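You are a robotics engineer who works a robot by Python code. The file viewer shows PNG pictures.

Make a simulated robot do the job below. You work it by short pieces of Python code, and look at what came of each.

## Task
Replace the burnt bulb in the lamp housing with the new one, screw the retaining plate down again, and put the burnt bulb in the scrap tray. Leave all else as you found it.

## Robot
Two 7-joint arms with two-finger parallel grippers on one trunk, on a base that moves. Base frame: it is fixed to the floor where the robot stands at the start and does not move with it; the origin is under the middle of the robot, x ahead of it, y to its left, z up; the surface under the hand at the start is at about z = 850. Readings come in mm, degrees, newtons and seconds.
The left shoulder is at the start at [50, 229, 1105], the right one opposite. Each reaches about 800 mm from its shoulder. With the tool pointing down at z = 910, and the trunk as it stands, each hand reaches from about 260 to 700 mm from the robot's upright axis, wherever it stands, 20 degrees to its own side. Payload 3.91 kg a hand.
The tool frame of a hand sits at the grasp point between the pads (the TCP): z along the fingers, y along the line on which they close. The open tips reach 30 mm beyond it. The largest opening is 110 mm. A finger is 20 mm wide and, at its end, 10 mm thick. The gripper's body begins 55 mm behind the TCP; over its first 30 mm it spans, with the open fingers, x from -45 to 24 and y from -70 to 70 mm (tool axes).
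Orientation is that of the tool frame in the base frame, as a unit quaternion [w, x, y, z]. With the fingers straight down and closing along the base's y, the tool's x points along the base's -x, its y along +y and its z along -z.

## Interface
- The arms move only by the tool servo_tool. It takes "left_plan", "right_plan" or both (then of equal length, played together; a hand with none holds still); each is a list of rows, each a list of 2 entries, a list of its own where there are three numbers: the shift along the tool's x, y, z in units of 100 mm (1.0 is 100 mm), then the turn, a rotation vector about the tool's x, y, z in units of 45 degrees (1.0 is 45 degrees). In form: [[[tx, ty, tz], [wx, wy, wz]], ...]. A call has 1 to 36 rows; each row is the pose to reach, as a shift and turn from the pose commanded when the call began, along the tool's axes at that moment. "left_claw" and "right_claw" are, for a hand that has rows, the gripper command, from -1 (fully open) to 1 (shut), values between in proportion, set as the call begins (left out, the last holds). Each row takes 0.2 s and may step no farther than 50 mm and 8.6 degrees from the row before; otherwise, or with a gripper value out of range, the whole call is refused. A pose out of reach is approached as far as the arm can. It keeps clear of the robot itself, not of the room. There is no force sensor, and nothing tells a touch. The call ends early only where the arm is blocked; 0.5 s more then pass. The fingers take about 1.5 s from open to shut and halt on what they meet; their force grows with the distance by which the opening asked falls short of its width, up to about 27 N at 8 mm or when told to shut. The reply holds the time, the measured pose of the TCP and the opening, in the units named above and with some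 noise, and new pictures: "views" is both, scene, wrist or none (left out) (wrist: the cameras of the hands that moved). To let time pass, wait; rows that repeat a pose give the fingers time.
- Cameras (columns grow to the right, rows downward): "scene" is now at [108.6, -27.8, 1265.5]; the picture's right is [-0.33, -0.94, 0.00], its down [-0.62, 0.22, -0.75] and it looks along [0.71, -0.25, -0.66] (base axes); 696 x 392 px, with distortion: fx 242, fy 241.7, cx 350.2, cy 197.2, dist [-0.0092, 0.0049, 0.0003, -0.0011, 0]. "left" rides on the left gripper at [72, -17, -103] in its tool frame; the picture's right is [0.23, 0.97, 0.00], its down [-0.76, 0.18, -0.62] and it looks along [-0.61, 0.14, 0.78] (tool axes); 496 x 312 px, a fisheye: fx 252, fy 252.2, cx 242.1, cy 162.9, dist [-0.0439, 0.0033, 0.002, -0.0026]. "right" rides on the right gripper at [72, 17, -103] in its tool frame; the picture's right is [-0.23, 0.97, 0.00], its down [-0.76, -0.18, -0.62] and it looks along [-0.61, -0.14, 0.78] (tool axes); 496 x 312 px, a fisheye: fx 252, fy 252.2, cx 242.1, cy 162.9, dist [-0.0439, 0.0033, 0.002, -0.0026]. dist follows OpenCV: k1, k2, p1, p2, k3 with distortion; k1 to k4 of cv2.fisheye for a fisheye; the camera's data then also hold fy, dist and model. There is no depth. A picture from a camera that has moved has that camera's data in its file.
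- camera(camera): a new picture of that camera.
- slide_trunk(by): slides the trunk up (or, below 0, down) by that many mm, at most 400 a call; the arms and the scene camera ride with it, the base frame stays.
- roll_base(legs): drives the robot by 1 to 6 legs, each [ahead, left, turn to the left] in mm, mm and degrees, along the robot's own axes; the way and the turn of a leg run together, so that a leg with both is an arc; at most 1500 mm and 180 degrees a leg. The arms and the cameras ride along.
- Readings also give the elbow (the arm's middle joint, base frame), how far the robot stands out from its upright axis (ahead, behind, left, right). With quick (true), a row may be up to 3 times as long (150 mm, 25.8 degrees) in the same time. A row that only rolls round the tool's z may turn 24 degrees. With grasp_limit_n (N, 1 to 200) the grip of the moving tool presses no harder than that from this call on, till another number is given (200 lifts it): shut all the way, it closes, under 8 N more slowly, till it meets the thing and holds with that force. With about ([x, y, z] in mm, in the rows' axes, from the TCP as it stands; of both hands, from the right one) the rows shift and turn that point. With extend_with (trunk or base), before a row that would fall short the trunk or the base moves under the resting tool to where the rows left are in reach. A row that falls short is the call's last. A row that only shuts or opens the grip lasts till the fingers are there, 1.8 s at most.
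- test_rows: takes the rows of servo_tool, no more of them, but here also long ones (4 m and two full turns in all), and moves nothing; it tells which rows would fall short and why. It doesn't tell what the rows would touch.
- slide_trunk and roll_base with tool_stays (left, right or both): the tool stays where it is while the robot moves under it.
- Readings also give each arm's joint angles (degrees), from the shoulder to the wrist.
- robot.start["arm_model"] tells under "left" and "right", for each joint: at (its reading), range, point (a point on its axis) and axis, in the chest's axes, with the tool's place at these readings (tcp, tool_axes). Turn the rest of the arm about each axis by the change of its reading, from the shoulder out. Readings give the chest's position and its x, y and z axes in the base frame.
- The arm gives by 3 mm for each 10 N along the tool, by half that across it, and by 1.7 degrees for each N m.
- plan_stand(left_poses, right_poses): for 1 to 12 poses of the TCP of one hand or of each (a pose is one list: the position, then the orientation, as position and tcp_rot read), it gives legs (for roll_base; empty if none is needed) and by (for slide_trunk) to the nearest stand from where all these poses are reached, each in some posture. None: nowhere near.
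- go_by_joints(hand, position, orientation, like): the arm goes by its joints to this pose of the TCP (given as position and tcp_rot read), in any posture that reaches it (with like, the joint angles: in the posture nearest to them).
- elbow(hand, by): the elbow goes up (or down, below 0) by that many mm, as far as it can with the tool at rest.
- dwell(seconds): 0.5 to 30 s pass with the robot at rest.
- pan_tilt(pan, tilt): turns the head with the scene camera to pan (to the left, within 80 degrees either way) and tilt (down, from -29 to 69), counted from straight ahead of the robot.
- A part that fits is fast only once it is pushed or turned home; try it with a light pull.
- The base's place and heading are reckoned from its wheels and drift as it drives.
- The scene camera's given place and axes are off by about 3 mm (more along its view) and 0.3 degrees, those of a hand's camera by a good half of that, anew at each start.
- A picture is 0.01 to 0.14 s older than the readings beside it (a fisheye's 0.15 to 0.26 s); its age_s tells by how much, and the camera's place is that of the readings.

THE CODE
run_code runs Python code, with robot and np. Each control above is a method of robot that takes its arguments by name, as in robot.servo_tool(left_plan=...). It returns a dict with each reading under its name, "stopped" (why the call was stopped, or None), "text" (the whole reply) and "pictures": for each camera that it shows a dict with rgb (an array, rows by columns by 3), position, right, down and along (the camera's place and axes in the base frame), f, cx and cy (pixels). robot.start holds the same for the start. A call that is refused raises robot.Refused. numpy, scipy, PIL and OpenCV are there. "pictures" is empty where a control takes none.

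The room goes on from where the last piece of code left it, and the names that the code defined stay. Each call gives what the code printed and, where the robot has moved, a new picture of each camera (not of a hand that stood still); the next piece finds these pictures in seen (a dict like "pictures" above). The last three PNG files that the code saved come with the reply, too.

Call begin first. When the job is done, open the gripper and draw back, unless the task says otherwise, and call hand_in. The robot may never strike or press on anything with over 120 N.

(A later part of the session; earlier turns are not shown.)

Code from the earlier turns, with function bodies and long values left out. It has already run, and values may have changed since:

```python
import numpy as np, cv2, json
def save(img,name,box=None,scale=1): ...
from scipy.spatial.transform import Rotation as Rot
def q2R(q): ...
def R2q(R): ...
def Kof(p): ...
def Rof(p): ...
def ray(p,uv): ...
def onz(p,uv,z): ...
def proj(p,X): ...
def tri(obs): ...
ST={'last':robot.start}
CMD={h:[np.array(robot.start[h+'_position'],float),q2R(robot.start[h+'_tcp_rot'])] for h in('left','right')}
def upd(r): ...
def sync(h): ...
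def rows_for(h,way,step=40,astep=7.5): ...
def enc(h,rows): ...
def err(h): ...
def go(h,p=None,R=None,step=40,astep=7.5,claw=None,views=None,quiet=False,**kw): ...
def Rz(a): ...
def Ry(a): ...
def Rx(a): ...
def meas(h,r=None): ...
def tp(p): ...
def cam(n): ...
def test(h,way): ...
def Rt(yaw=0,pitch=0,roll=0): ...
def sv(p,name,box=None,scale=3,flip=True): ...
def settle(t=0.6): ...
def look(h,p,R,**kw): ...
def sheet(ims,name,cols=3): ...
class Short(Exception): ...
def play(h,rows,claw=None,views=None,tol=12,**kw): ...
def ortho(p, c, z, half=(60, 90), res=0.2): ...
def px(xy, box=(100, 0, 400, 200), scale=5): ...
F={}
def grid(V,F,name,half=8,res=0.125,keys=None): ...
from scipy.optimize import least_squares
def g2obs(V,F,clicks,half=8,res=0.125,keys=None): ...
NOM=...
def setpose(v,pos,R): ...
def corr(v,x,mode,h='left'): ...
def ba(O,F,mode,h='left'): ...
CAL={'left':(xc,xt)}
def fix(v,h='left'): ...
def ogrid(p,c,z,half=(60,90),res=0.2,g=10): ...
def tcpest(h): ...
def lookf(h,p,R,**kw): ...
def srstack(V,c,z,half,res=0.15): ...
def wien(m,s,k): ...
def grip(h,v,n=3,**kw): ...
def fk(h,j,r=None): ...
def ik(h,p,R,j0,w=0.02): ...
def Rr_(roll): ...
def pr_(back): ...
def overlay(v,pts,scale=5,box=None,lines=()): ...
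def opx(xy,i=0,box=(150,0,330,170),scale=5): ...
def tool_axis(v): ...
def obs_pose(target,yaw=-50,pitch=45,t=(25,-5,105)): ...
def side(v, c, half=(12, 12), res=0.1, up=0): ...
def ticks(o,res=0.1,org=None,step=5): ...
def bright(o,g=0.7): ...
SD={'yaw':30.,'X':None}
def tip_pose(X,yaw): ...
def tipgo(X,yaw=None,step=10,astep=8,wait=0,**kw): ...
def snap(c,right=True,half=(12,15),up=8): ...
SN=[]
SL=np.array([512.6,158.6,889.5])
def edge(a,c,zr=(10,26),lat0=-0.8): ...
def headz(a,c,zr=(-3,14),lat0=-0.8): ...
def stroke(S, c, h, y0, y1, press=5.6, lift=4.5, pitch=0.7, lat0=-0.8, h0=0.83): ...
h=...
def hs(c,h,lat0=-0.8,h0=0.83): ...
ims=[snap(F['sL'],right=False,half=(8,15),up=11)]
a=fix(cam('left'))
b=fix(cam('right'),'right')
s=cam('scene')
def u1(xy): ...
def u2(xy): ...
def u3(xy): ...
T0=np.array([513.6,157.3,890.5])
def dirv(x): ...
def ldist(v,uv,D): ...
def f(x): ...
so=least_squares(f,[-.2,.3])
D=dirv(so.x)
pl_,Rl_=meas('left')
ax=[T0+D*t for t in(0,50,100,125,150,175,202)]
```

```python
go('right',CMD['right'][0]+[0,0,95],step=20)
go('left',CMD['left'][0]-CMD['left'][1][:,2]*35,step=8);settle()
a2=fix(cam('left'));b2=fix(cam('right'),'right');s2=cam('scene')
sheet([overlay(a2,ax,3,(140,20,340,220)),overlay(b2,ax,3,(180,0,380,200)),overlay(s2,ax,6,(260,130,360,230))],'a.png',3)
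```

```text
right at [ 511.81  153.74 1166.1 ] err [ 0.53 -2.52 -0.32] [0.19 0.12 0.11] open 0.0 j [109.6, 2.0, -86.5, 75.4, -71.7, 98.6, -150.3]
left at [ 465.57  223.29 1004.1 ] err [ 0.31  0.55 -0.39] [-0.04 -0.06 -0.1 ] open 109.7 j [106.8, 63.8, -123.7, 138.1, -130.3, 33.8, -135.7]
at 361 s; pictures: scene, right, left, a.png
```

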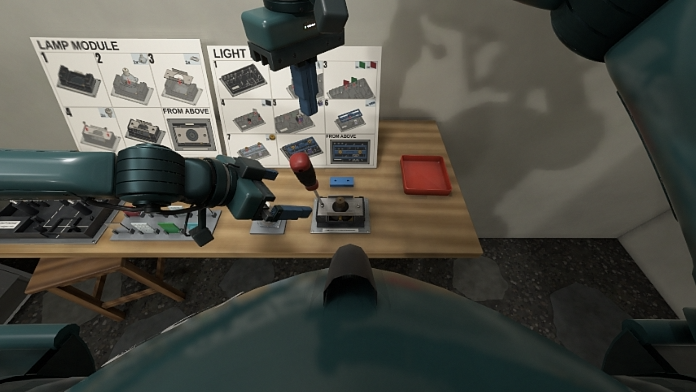

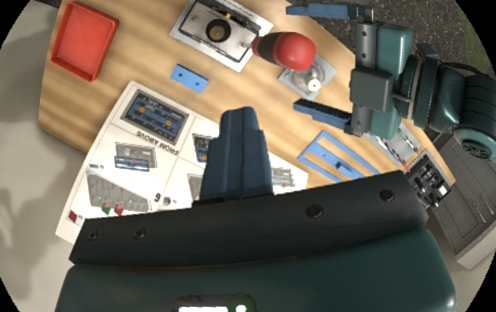

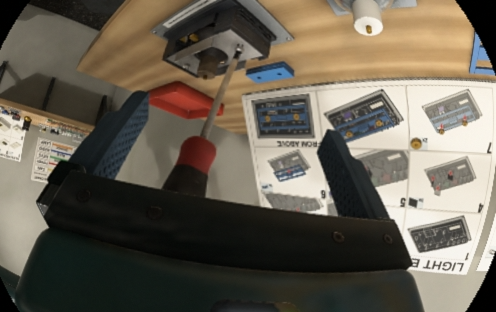

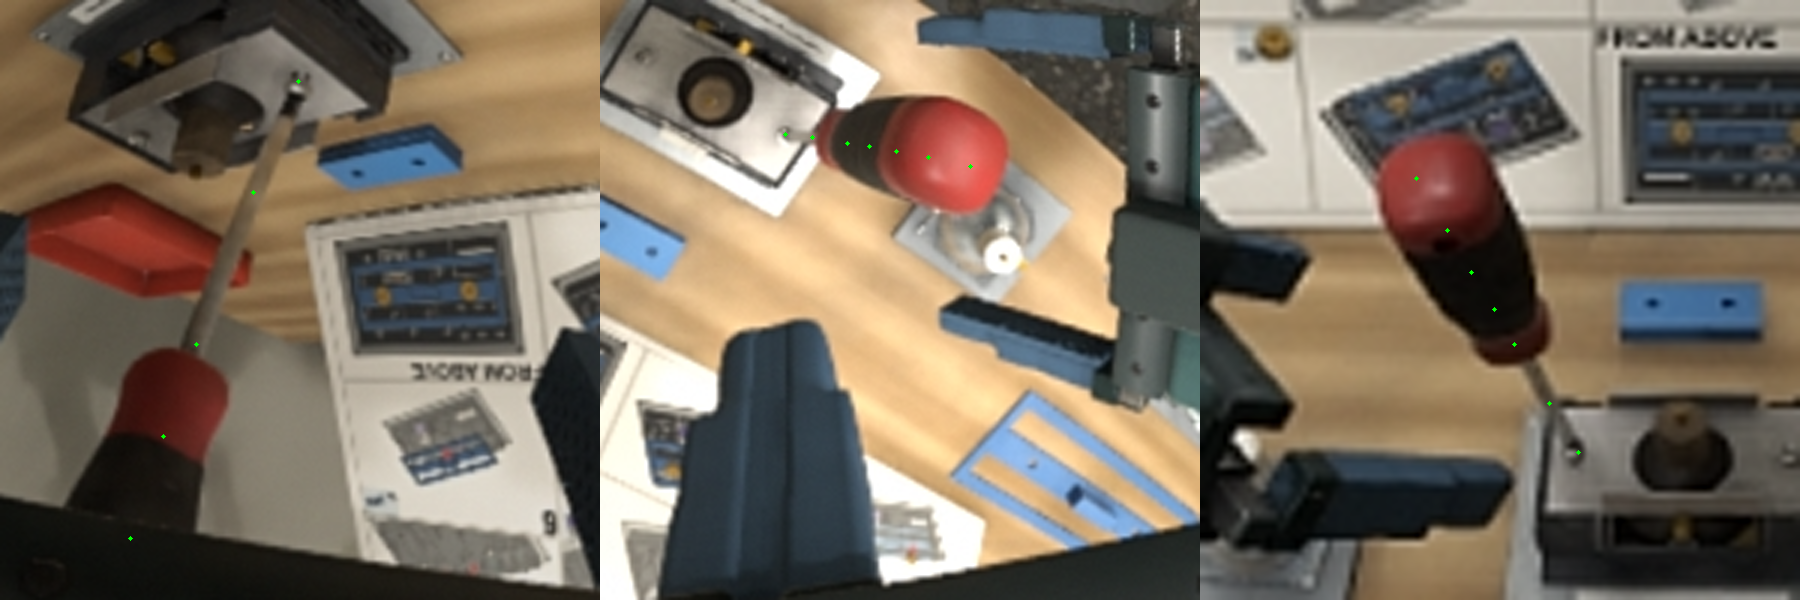

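```python
print(ik('left',np.array([462,275,1000.]),Rt(-48,42),np.array(ST['last']['left_joint angles'])))
go('left',[462,275,1000],Rt(-48,42),step=15)
def Rlean(D,yaw):
    axr=np.cross([0,0,1.],D);n=np.linalg.norm(axr)
    return Rot.from_rotvec(axr/n*np.arctan2(n,D[2])).as_matrix()@Rt(yaw)
j=np.array(ST['last']['right_joint angles'])
for yaw in(-78,-168):
    print(ik('right',T0+D*245,Rlean(D,yaw),j+[0,0,0,0,0,0,45-yaw]))
for yaw in(-30,-78): go('right',[505,150,1175],Rt(yaw),claw=-0.1,astep=8)
X1=lookf('right',T0+D*250,Rlean(D,-78))
X2=lookf('right',T0+D*250,Rlean(D,-168))
ax=[T0+D*t for t in(0,50,100,125,150,175,188)]
sheet([overlay(v,ax) for v in(X1,X2)],'a.png',2)
```

```text
(array([ 111.56,   73.99, -127.34,  137.75, -116.75,   35.07, -153.1 ]), np.float64(0.00889277119472926), array([ 231.14,  619.24, 1223.64]))
left at [ 461.94  276.35 1000.2 ] err [-0.06  1.35  0.2 ] [ 0.1   0.01 -0.11] open 109.7 j [110.5, 74.4, -126.6, 137.7, -116.8, 35.1, -153.8]
(array([113.08,  -3.31, -90.94,  93.5 , -81.71,  94.07,  -6.81]), np.float64(0.004409873468555481), array([ 408.6 ,  -96.69, 1318.38]))
(array([113.08,  -3.3 , -90.94,  93.5 , -81.72,  94.07,  83.19]), np.float64(0.00441027830646347), array([ 408.6 ,  -96.74, 1318.39]))
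right at [ 507.25  149.06 1174.6 ] err [ 2.25 -0.94 -0.4 ] [0.   0.   0.09] open 61.1 j [115.7, 3.4, -92.7, 77.4, -64.8, 94.4, -76.3]
right at [ 505.53  148.53 1172.9 ] err [ 0.53 -1.47 -2.1 ] [-0.2   0.11 -0.36] open 61.1 j [119.7, 3.0, -98.5, 77.6, -59.6, 90.4, -30.0]
at [ 447.82  184.36 1130.2 ] err [-0.19  0.42 -0.07] [ 0.31 -0.04 -0.16] [125.6, -4.7, -102.0, 93.6, -69.8, 81.6, -9.7]
at [ 449.   183.2 1130. ] err [ 0.99 -0.74 -0.27] [ 0.2   0.07 -0.15] [136.1, -7.7, -111.4, 93.6, -58.3, 71.8, 75.1]
at 372 s; pictures: scene, right, left, a.png
```

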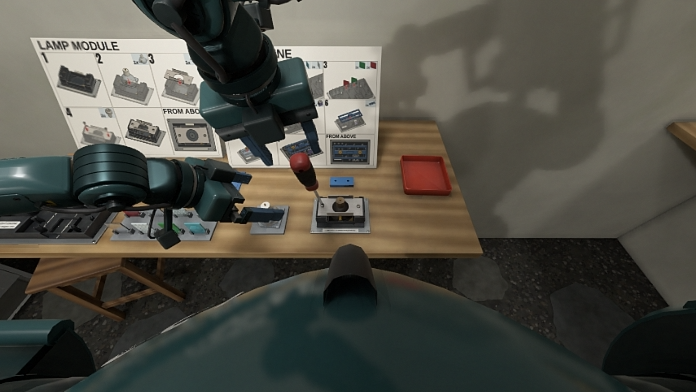

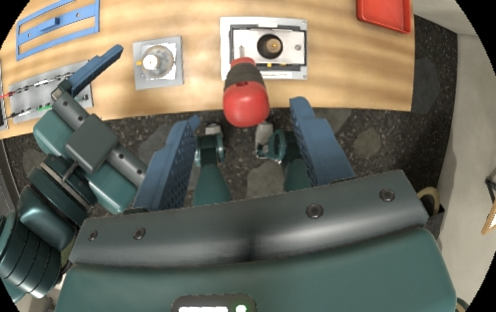

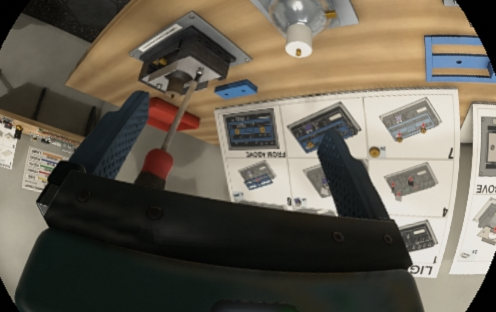

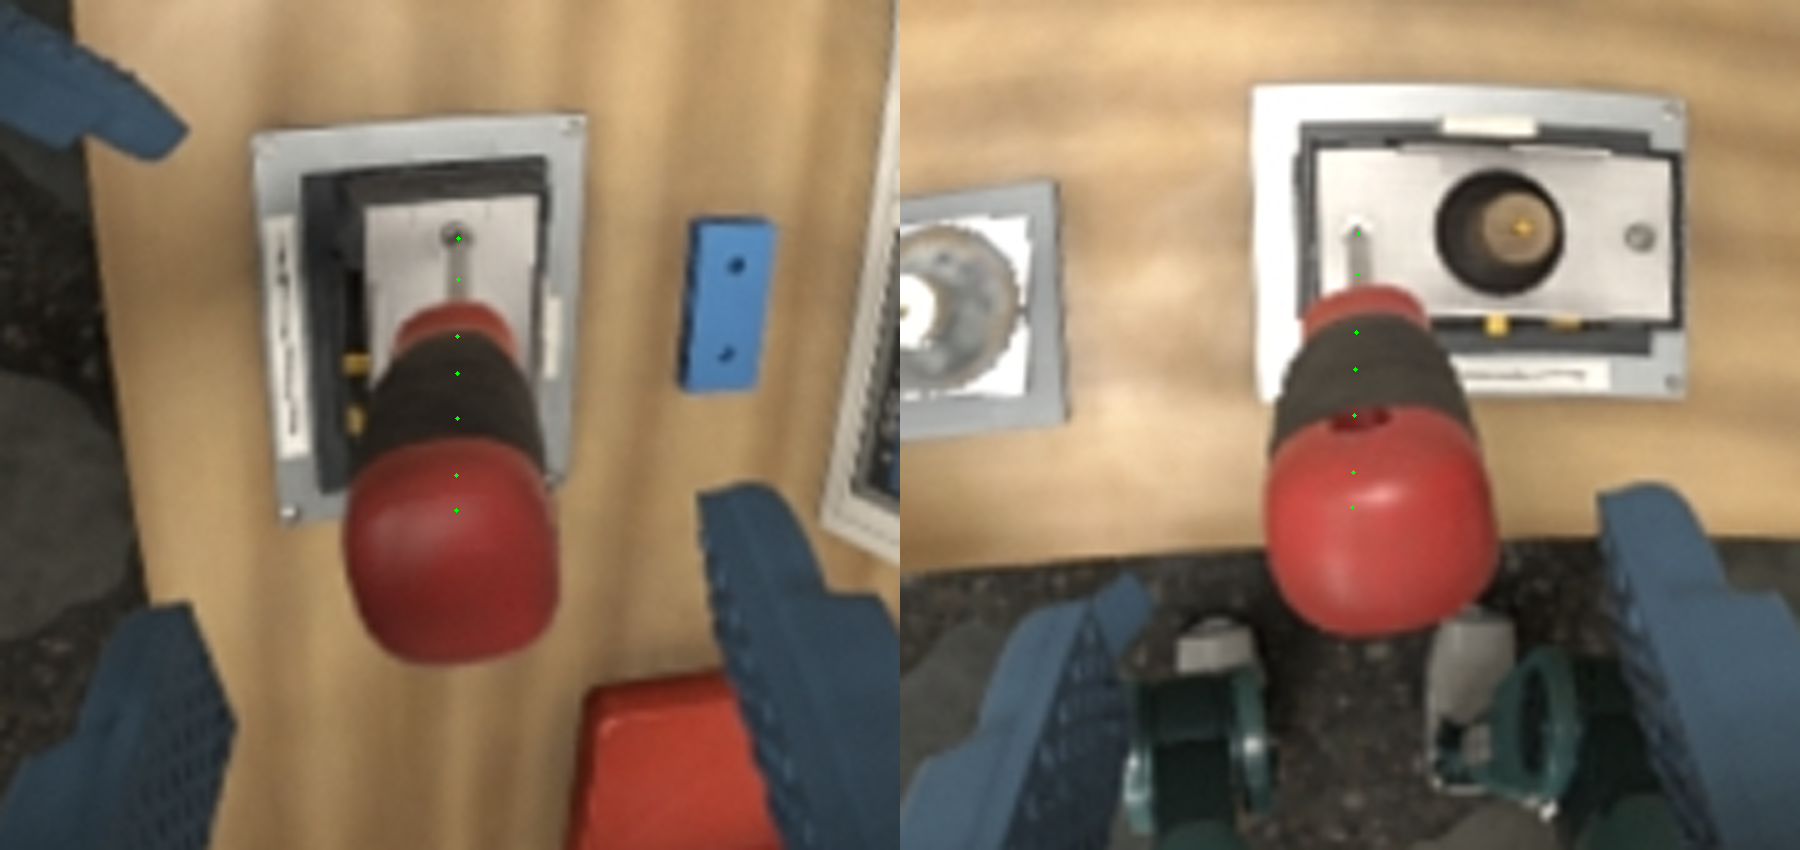

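```python
def f(x):
    D=dirv(x);return [ldist(X1,opx((451,550)),D),ldist(X2,opx((1381,520),1),D),0.5*ldist(X1,opx((453,400)),D),0.5*ldist(X2,opx((1372,385),1),D)]
so=least_squares(f,[-.26,.1]);D=dirv(so.x);print(D,so.fun)
def truetcp(v,h):  # hand pose implied by the corrected picture
    xm=CAL[h][1];Rc=NOM[h][1]@Rot.from_rotvec(np.radians(xm[3:])).as_matrix();R=Rof(v)@Rc.T
    return v['position']-R@(NOM[h][0]+NOM[h][1]@xm[:3]),R
off=truetcp(X2,'right')[0]-CMD['right'][0];print(off)
off=np.array([0.7,-0.7,-0.3])
X3=lookf('right',T0+D*215-off,Rlean(D,-171),step=12)
X4=lookf('right',T0+D*168-off,Rlean(D,-171),step=10)
a3=fix(cam('left'))
def tool_axis(v,h='right'): 
    p,R=truetcp(v,h); return [p+R[:,2]*t for t in(-30,0,30,60,90,120,150,168)]
sheet([overlay(v,tool_axis(v),4,(150,0,350,220)) for v in(X3,X4)],'a.png',2)
```

```text
[-0.27  0.08  0.96] [-0.03  0.04  0.12 -0.15]
[-0.57 -0.83 -0.  ]
at [ 455.03  175.31 1096.  ] err [-0.52 -0.94 -1.2 ] [ 0.04  0.17 -0.08] [133.7, -7.3, -115.0, 96.7, -61.6, 66.0, 79.9]
at [ 469.19  171.08 1053.1 ] err [ 1.11 -1.18  1.02] [ 0.04  0.17 -0.08] [129.5, -9.1, -119.5, 96.8, -65.7, 61.3, 81.8]
at 375 s; pictures: scene, right, a.png
```

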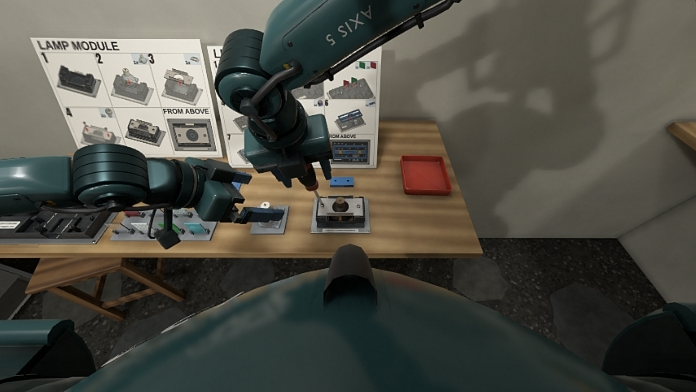

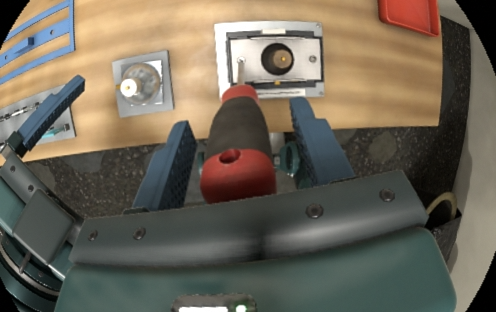

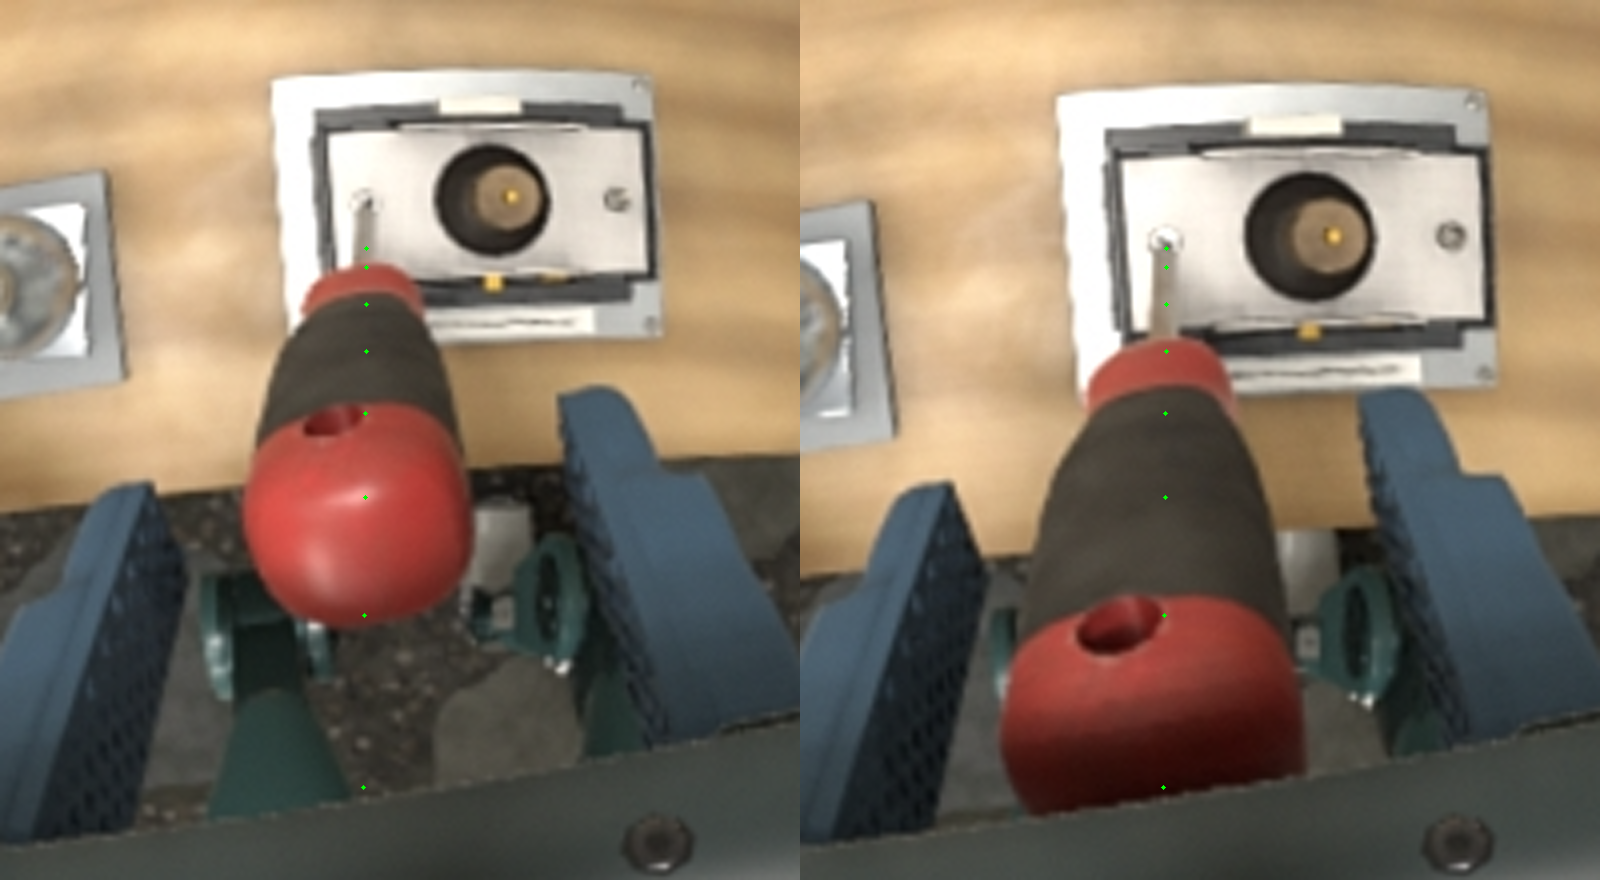

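```python
go('right',CMD['right'][0]-CMD['right'][1][:,1]*0.8,quiet=True)
grip('right',1,8);settle();X5=fix(cam('right'),'right')
E=np.array([0,0,168.]);Xt=CMD['right'][0]+CMD['right'][1]@E;print(Xt)
rows=[]
for i in range(1,9):
    Di=D*(1-i/8)+np.array([0,0,1.])*i/8;Di/=np.linalg.norm(Di);R=Rlean(Di,-171) if i<8 else Rt(-171)
    rows.append((Xt-R@E,R))
play('right',rows);SD['yaw']=-171.;SD['X']=Xt;settle();X6=fix(cam('right'),'right')
p,R=obs_pose(F['sL']);go('left',p,R,step=15)
ims=[snap(F['sL'],half=(10,18),up=12)]
for dz in(3,6,10):
    tipgo(Xt+[0,0,dz],step=1.5);ims.append(snap(F['sL'],half=(10,18),up=12))
sheet(ims,'a.png',4);print(ST['last']['right_opening'])
sheet([overlay(v,tool_axis(v),4,(150,0,350,220)) for v in(X5,SN[-1][1])],'b.png',2)
```

```text
right opening 31.4
[512.79 158.79 890.7 ]
left at [481.98 204.11 979.5 ] err [ 0.82  0.33 -0.24] [-0.03  0.13  0.08] open 109.7 j [97.2, 58.2, -118.0, 132.9, -136.2, 34.5, -131.7]
31.4
at 388 s; pictures: scene, right, left, a.png, b.png
```

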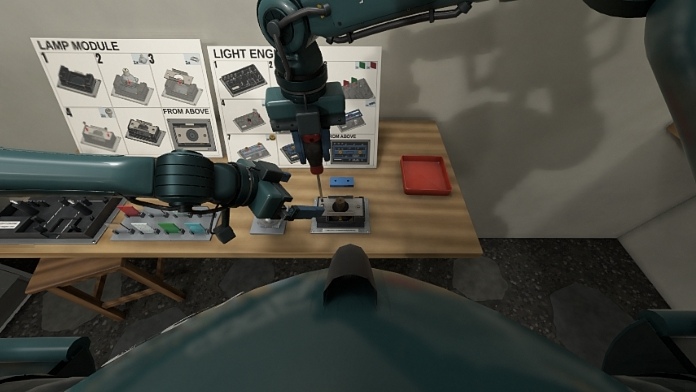

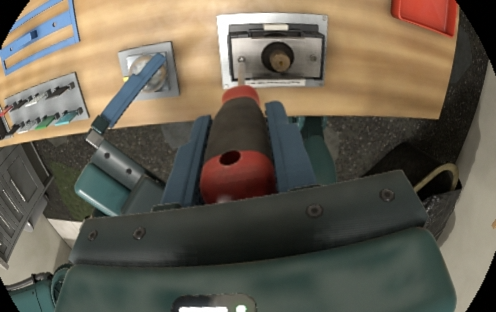

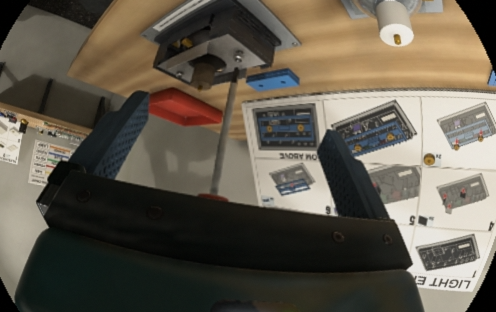

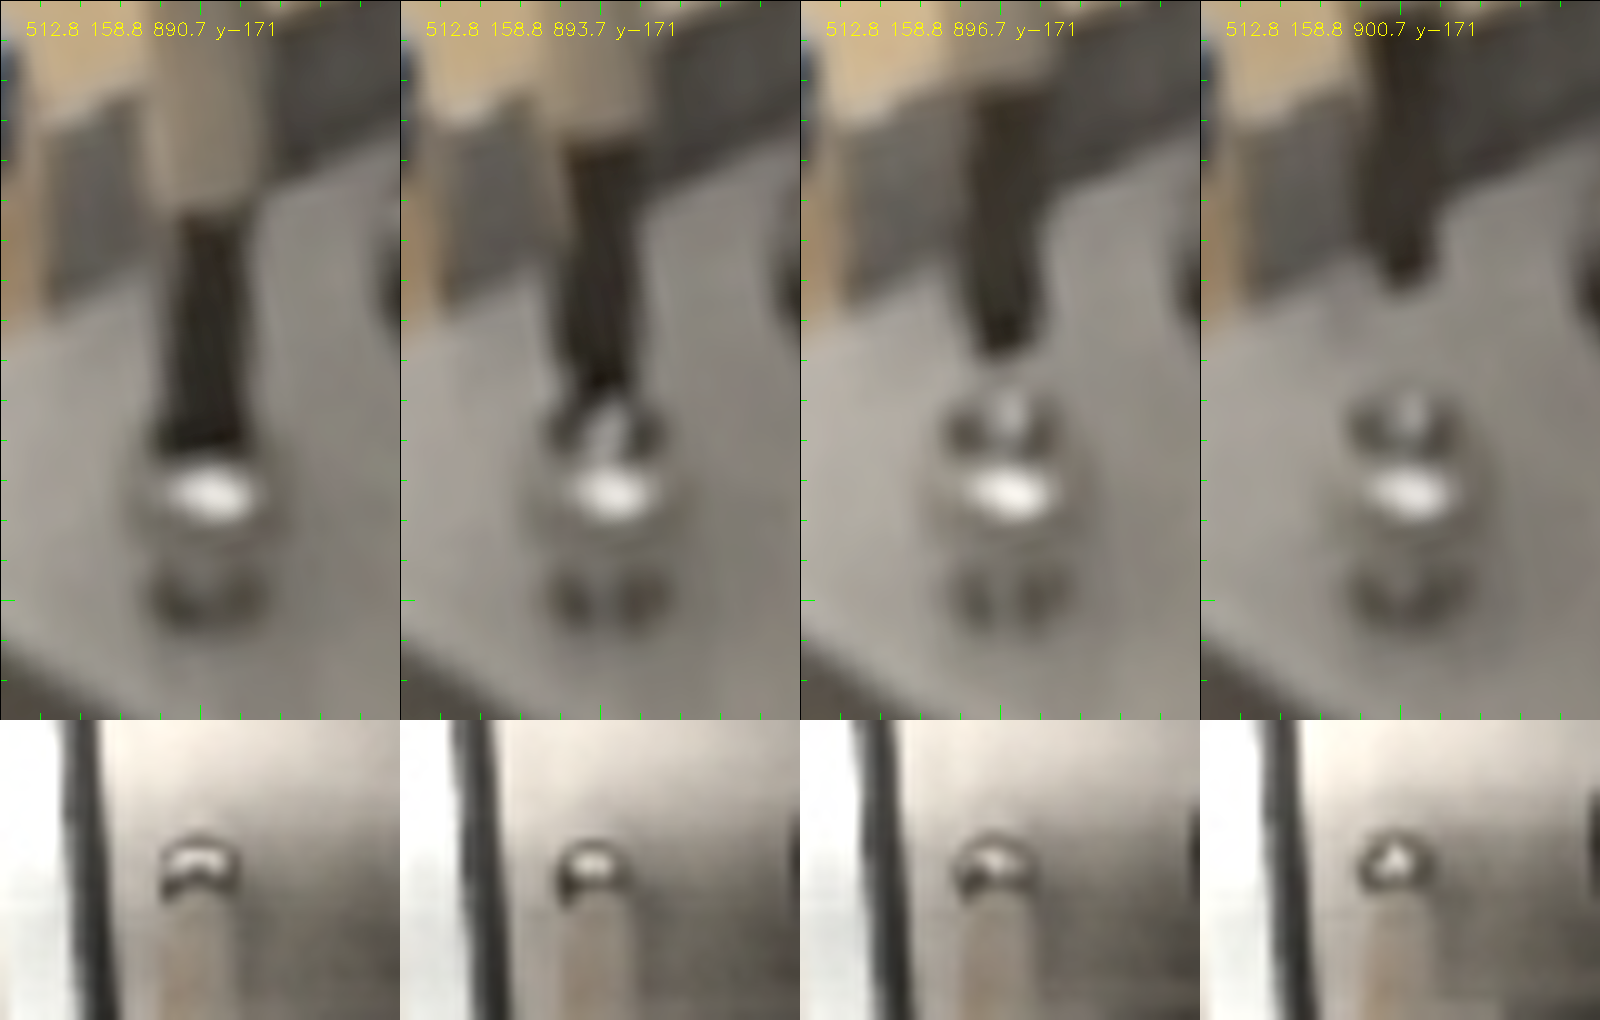

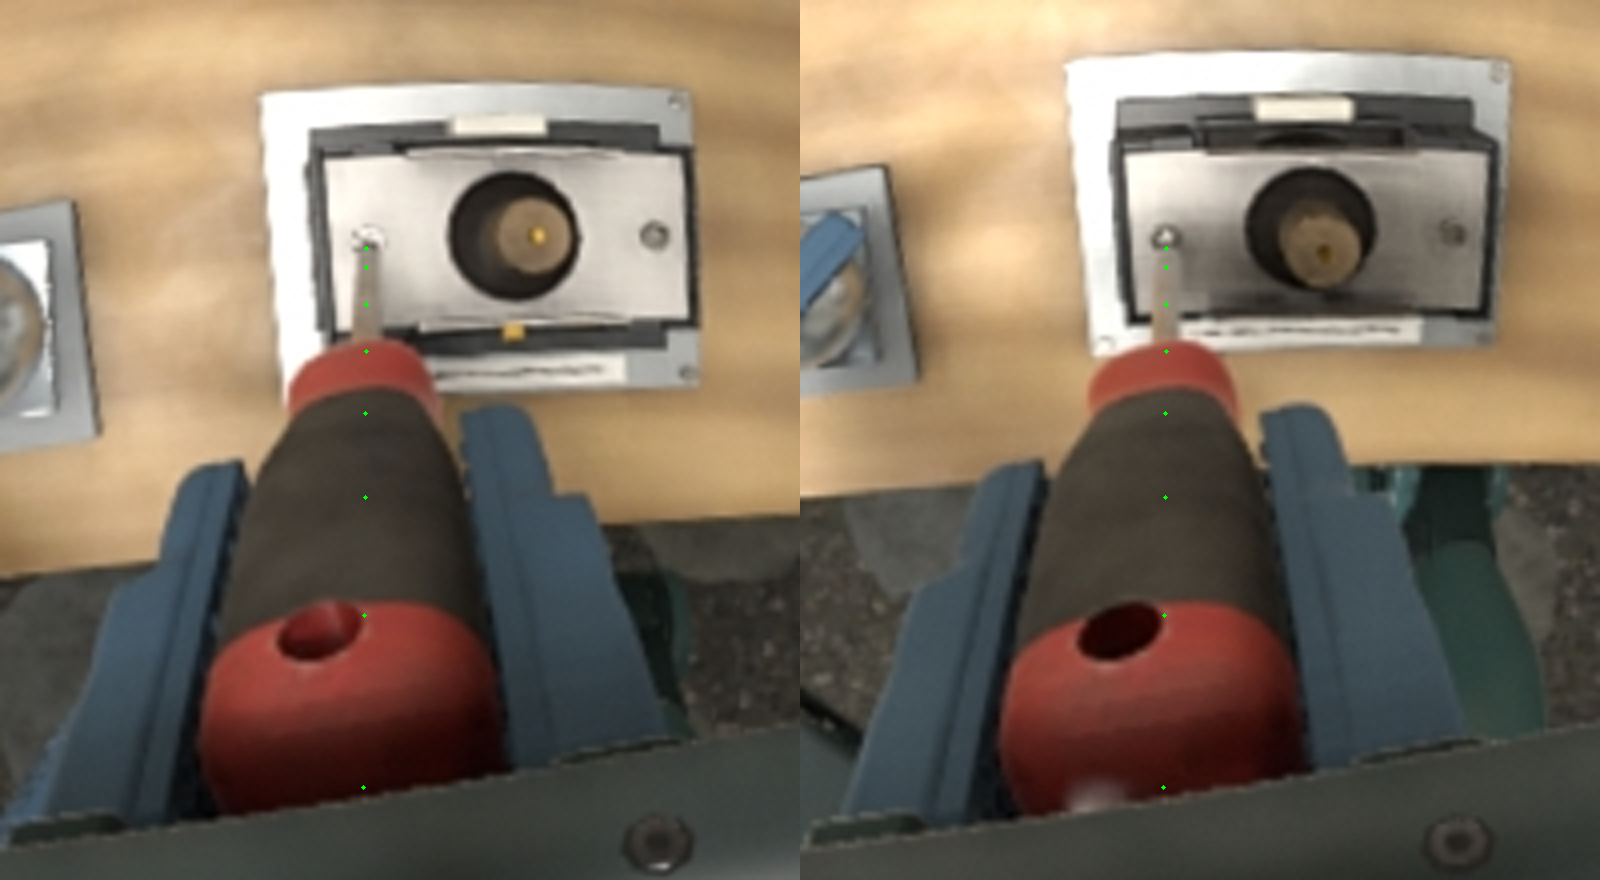

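```python
WB=[];tipgo(Xt+[0,0,13],-270)
for yaw in(-270,-225,-180,-135,-90,-45,0,45):
    tipgo(Xt+[0,0,13],yaw); settle(0.5)
    WB.append((yaw,fix(cam('left')),fix(cam('right'),'right')))
sheet([ticks(bright(side(w[1],F['sL'],(10,45),0.1,37)[0]),org=(100,820)) for w in WB],'a.png',8)
```

```text
at 406 s; pictures: scene, right, a.png
```

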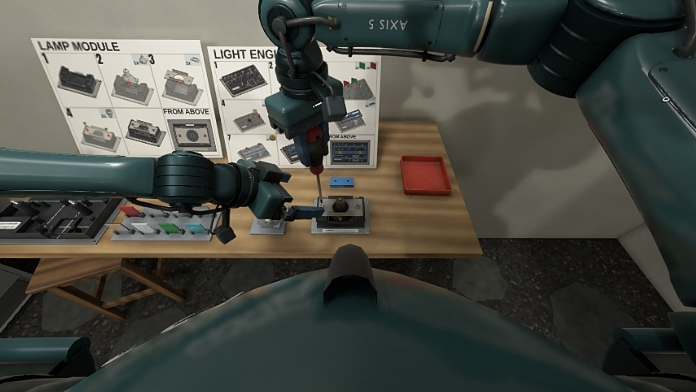

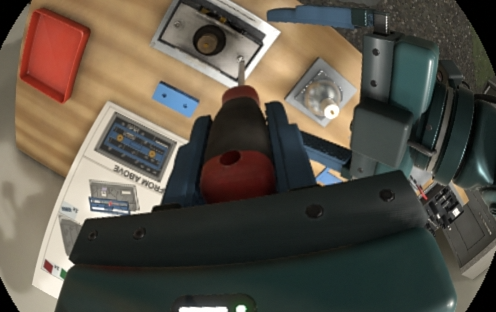

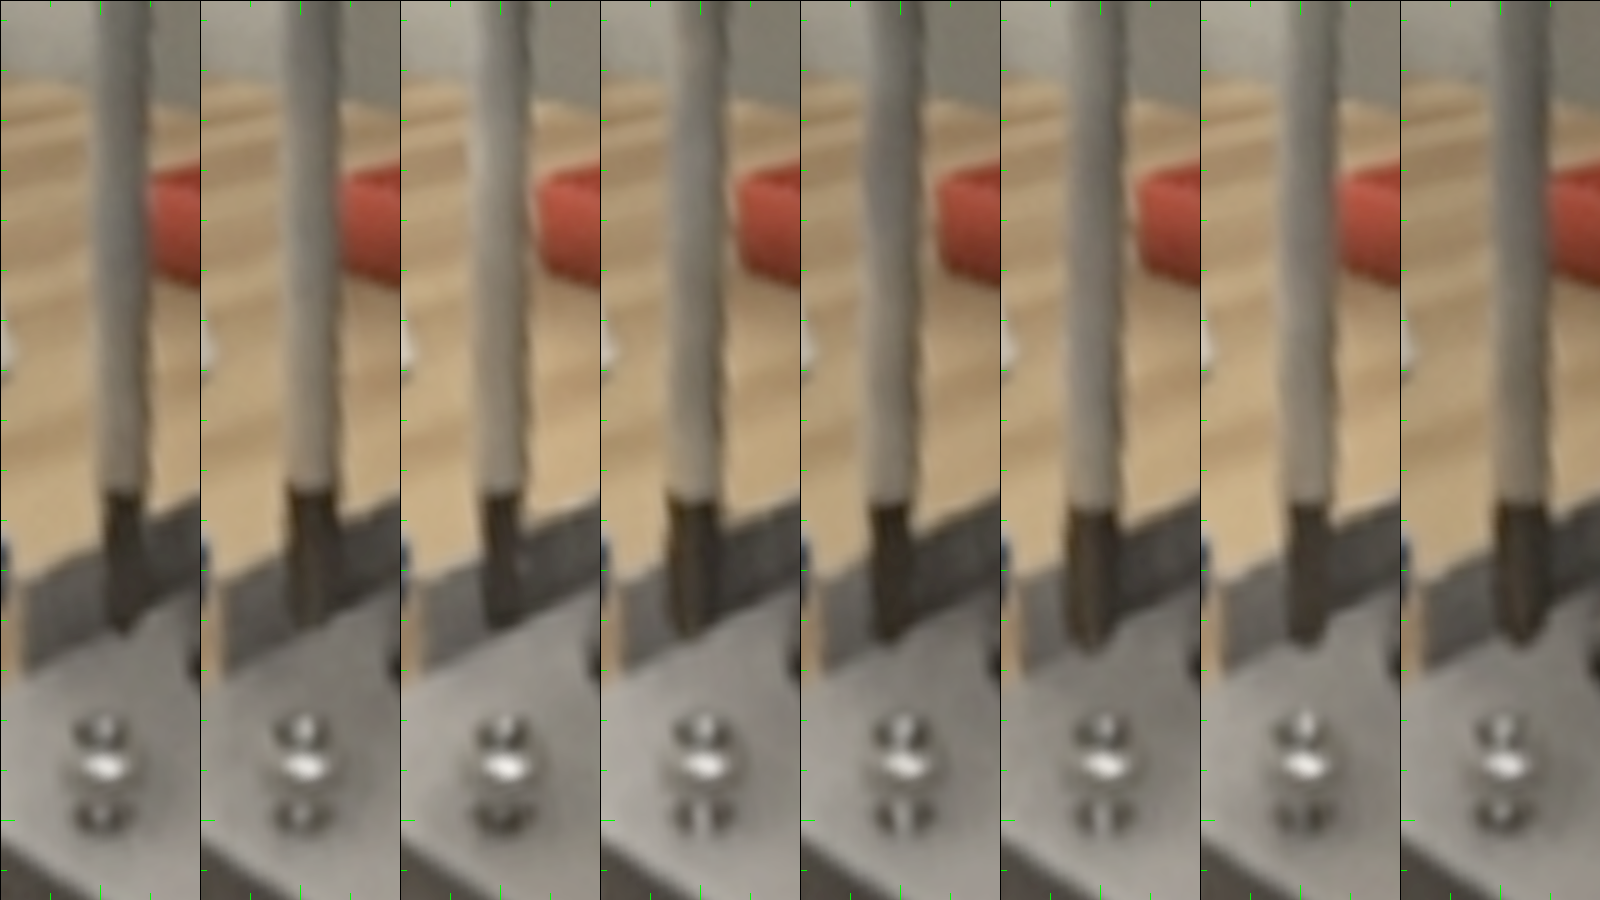

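```python
def fitE(dat,v,c,zc):
    _,d,lat=side(v,c);tel=(v['position'][2]-zc)/np.linalg.norm((c-v['position'])[:2])
    def f(x):
        o=[]
        for yaw,l,z in dat:
            w=Rt(yaw)@np.array([x[0],x[1],0]);o+=[w@lat+x[2]-l,w@d*tel+x[3]-z]
        return o
    s=least_squares(f,np.zeros(4));print(s.x,s.fun);return s.x
x=fitE([(-270,2.3,33.0),(-225,1.1,33.2),(-180,.2,32.9),(-135,-.9,32.2),(-90,-1,31.7),(-45,-.9,31.2),(0,.7,31.7),(45,2.1,32.0)],WB[0][1],F['sL'],920)
E=np.array([x[0],x[1],168.8])
SL=np.array([512.9,158.8,889.5]);h=3.8
def handle(b): return cv2.resize(b['rgb'][130:200,190:290],None,fx=3.2,fy=3.2,interpolation=cv2.INTER_CUBIC)
def snap2(c,up=11):
    o=snap(c,right=False,half=(8,15),up=up);q=bright(handle(SN[-1][1]));cv2.putText(q,'op %.1f'%ST['last']['right_opening'],(10,25),0,0.7,(255,255,0),1);return np.vstack([o,q])
tipgo(SL+[0,0,h+4],-180);ims=[snap2(F['sL'])]
tipgo(SL+[0,0,h-4.6],step=2,wait=1);ims.append(snap2(F['sL']))
for yaw in(-172,-164,-156):
    tipgo(SD['X'],yaw,astep=4);ims.append(snap2(F['sL']));print(yaw,ST['last']['right_opening'],err('right'))
    if ST['last']['right_opening']>31.9: break
sheet(ims,'a.png',5)
```

```text
[ 1.5   0.9   0.45 32.24] [-0.17 -0.54  0.19 -0.28 -0.24  0.09 -0.19  0.41 -0.23  0.32  0.51  0.35  0.24 -0.21 -0.11 -0.14]
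-172 31.4 (array([ 1.34, -0.2 ,  1.1 ]), array([-0.33, -0.08, -0.  ]))
-164 31.4 (array([ 0.02, -1.35,  1.6 ]), array([-0.18, -0.18,  0.04]))
-156 31.8 (array([-0.24, -1.43,  1.5 ]), array([-0.27, -0.24, -2.  ]))
at 419 s; pictures: scene, right, a.png
```

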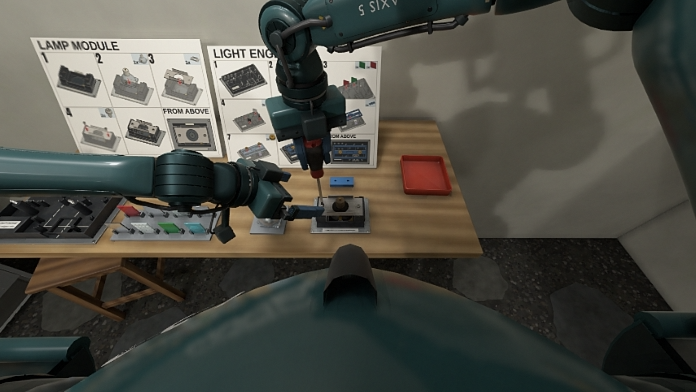

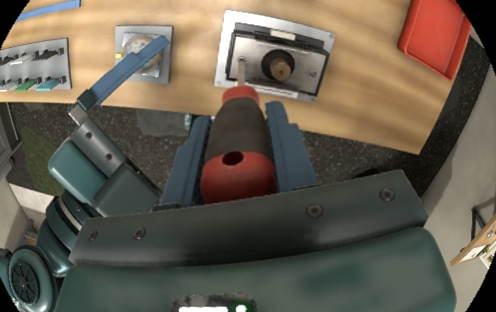

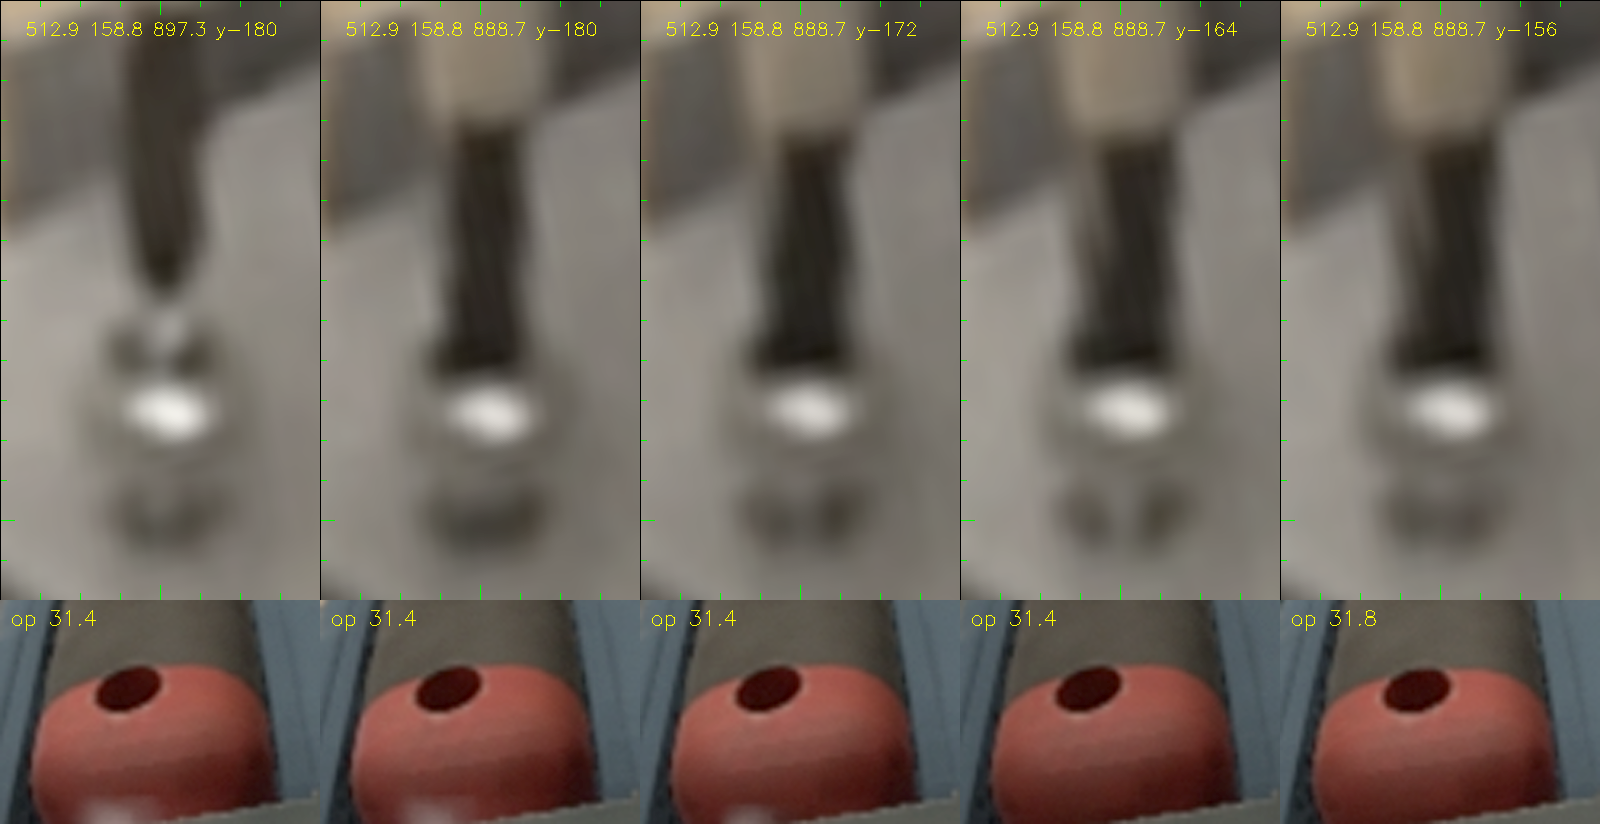

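```python
tipgo(SD['X'],-170,astep=4);print(err('right'),ST['last']['right_opening'])
tipgo(SL+[0,0,h+5],step=3);tipgo([512.9,158.8,935],step=15)
SR=SL+(F['sR']-F['sL'])*[1,1,0];print(SR)
tipgo([SR[0],SR[1],935],-225,step=15)
p,R=obs_pose(F['sR'],t=(25,-5,112));go('left',CMD['left'][0]+[0,0,5],quiet=True);go('left',p,R,step=15)
tipgo(SR+[0,0,3],-270);ims=[snap(F['sR'])]
tipgo(SR+[0,0,3],-180);ims.append(snap(F['sR']))
tipgo(SR+[0,0,3],-270);ims.append(snap(F['sR']))
sheet(ims,'a.png',3);print(ST['last']['right_joint angles'])
```

```text
(array([ 0.78, -0.58,  0.4 ]), array([-0.33, -0.09,  0.19])) 31.8
[511.57  74.97 889.5 ]
left at [476.77 124.6  982.8 ] err [ 0.12  0.86 -2.7 ] [0.07 0.11 0.12] open 109.7 j [91.8, 41.8, -110.8, 130.7, -142.7, 45.2, -117.1]
[131.1, 4.5, -132.6, 94.5, -43.6, 58.5, 149.0]
at 435 s; pictures: scene, right, left, a.png
```

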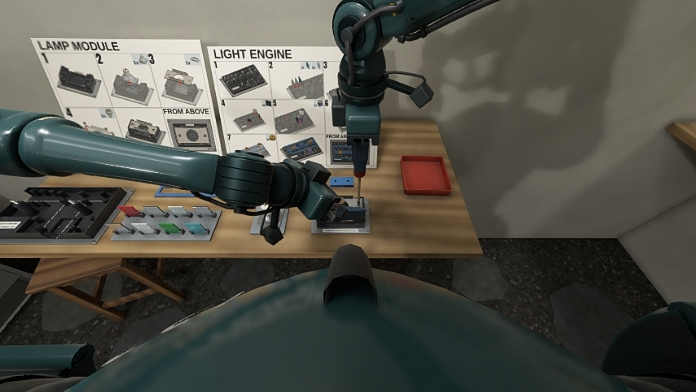

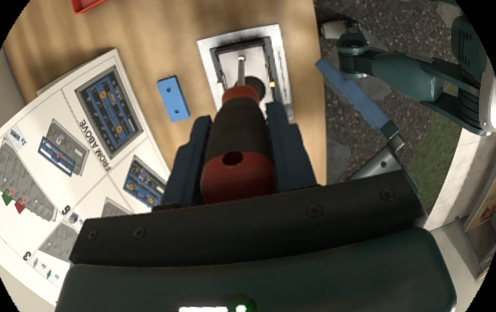

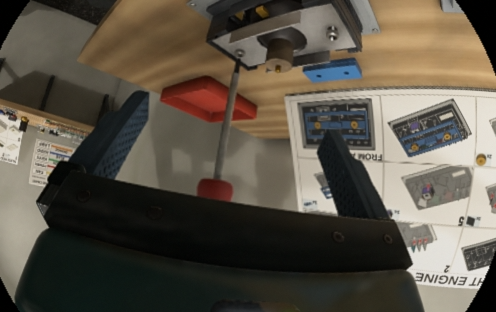

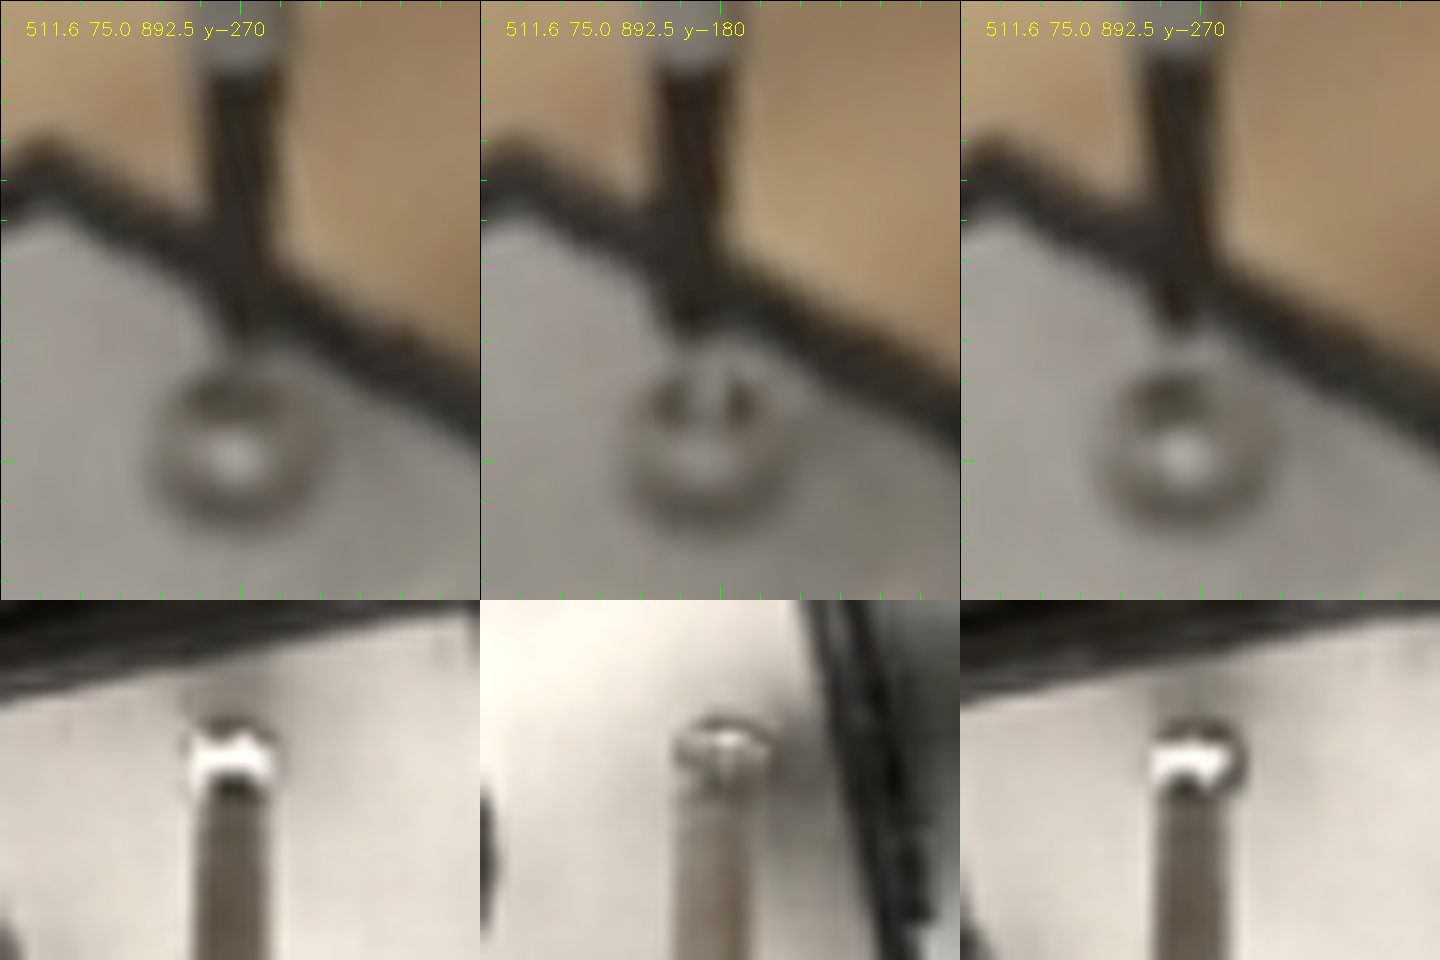

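```python
SR=np.array([511.3,74.3,889.5])
def lag(): return round(float(err('right')[1][2]),2)
def turn(X,y1,chunk,dzdeg=0.8/360,lim=0.8,log=True):
    y=SD['yaw'];sg=np.sign(y1-y);X=np.array(X,float);y0=y;op0=ST['last']['right_opening'];L=[]
    while abs(y1-y)>1e-6:
        y=y+sg*min(chunk,abs(y1-y));tipgo(X+[0,0,dzdeg*(y-y0)],y)
        lg=lag();op=ST['last']['right_opening'];L.append((int(y),lg) if op==op0 else (int(y),lg,op))
        if abs(lg)>lim or abs(op-op0)>0.5:
            print('RESIST',L[-6:]);return False
    if log: print(L)
    return True
ims=[];tipgo(SR+[0,0,2.5]);ims.append(snap2(F['sR']))
tipgo(SR+[0,0,-6],step=2,wait=1);ims.append(snap2(F['sR']))
ok=turn(SD['X'],-222,8);ims.append(snap2(F['sR']))
if ok: ok=turn(SD['X'],-174,8);ims.append(snap2(F['sR']))
sheet(ims,'a.png',5);print([edge(x[0],F['sR'],lat0=-0.3) for x in SN[-4:]])
```

```text
[(-262, -0.35), (-254, -0.22), (-246, -0.04), (-238, -0.24), (-230, -0.22), (-222, -0.18)]
[(-214, -0.11), (-206, 0.09), (-198, -0.03), (-190, -0.09), (-182, 0.14), (-174, -0.19)]
[np.float64(19.91), np.float64(13.88), np.float64(13.89), np.float64(13.93)]
at 446 s; pictures: scene, right, a.png
```

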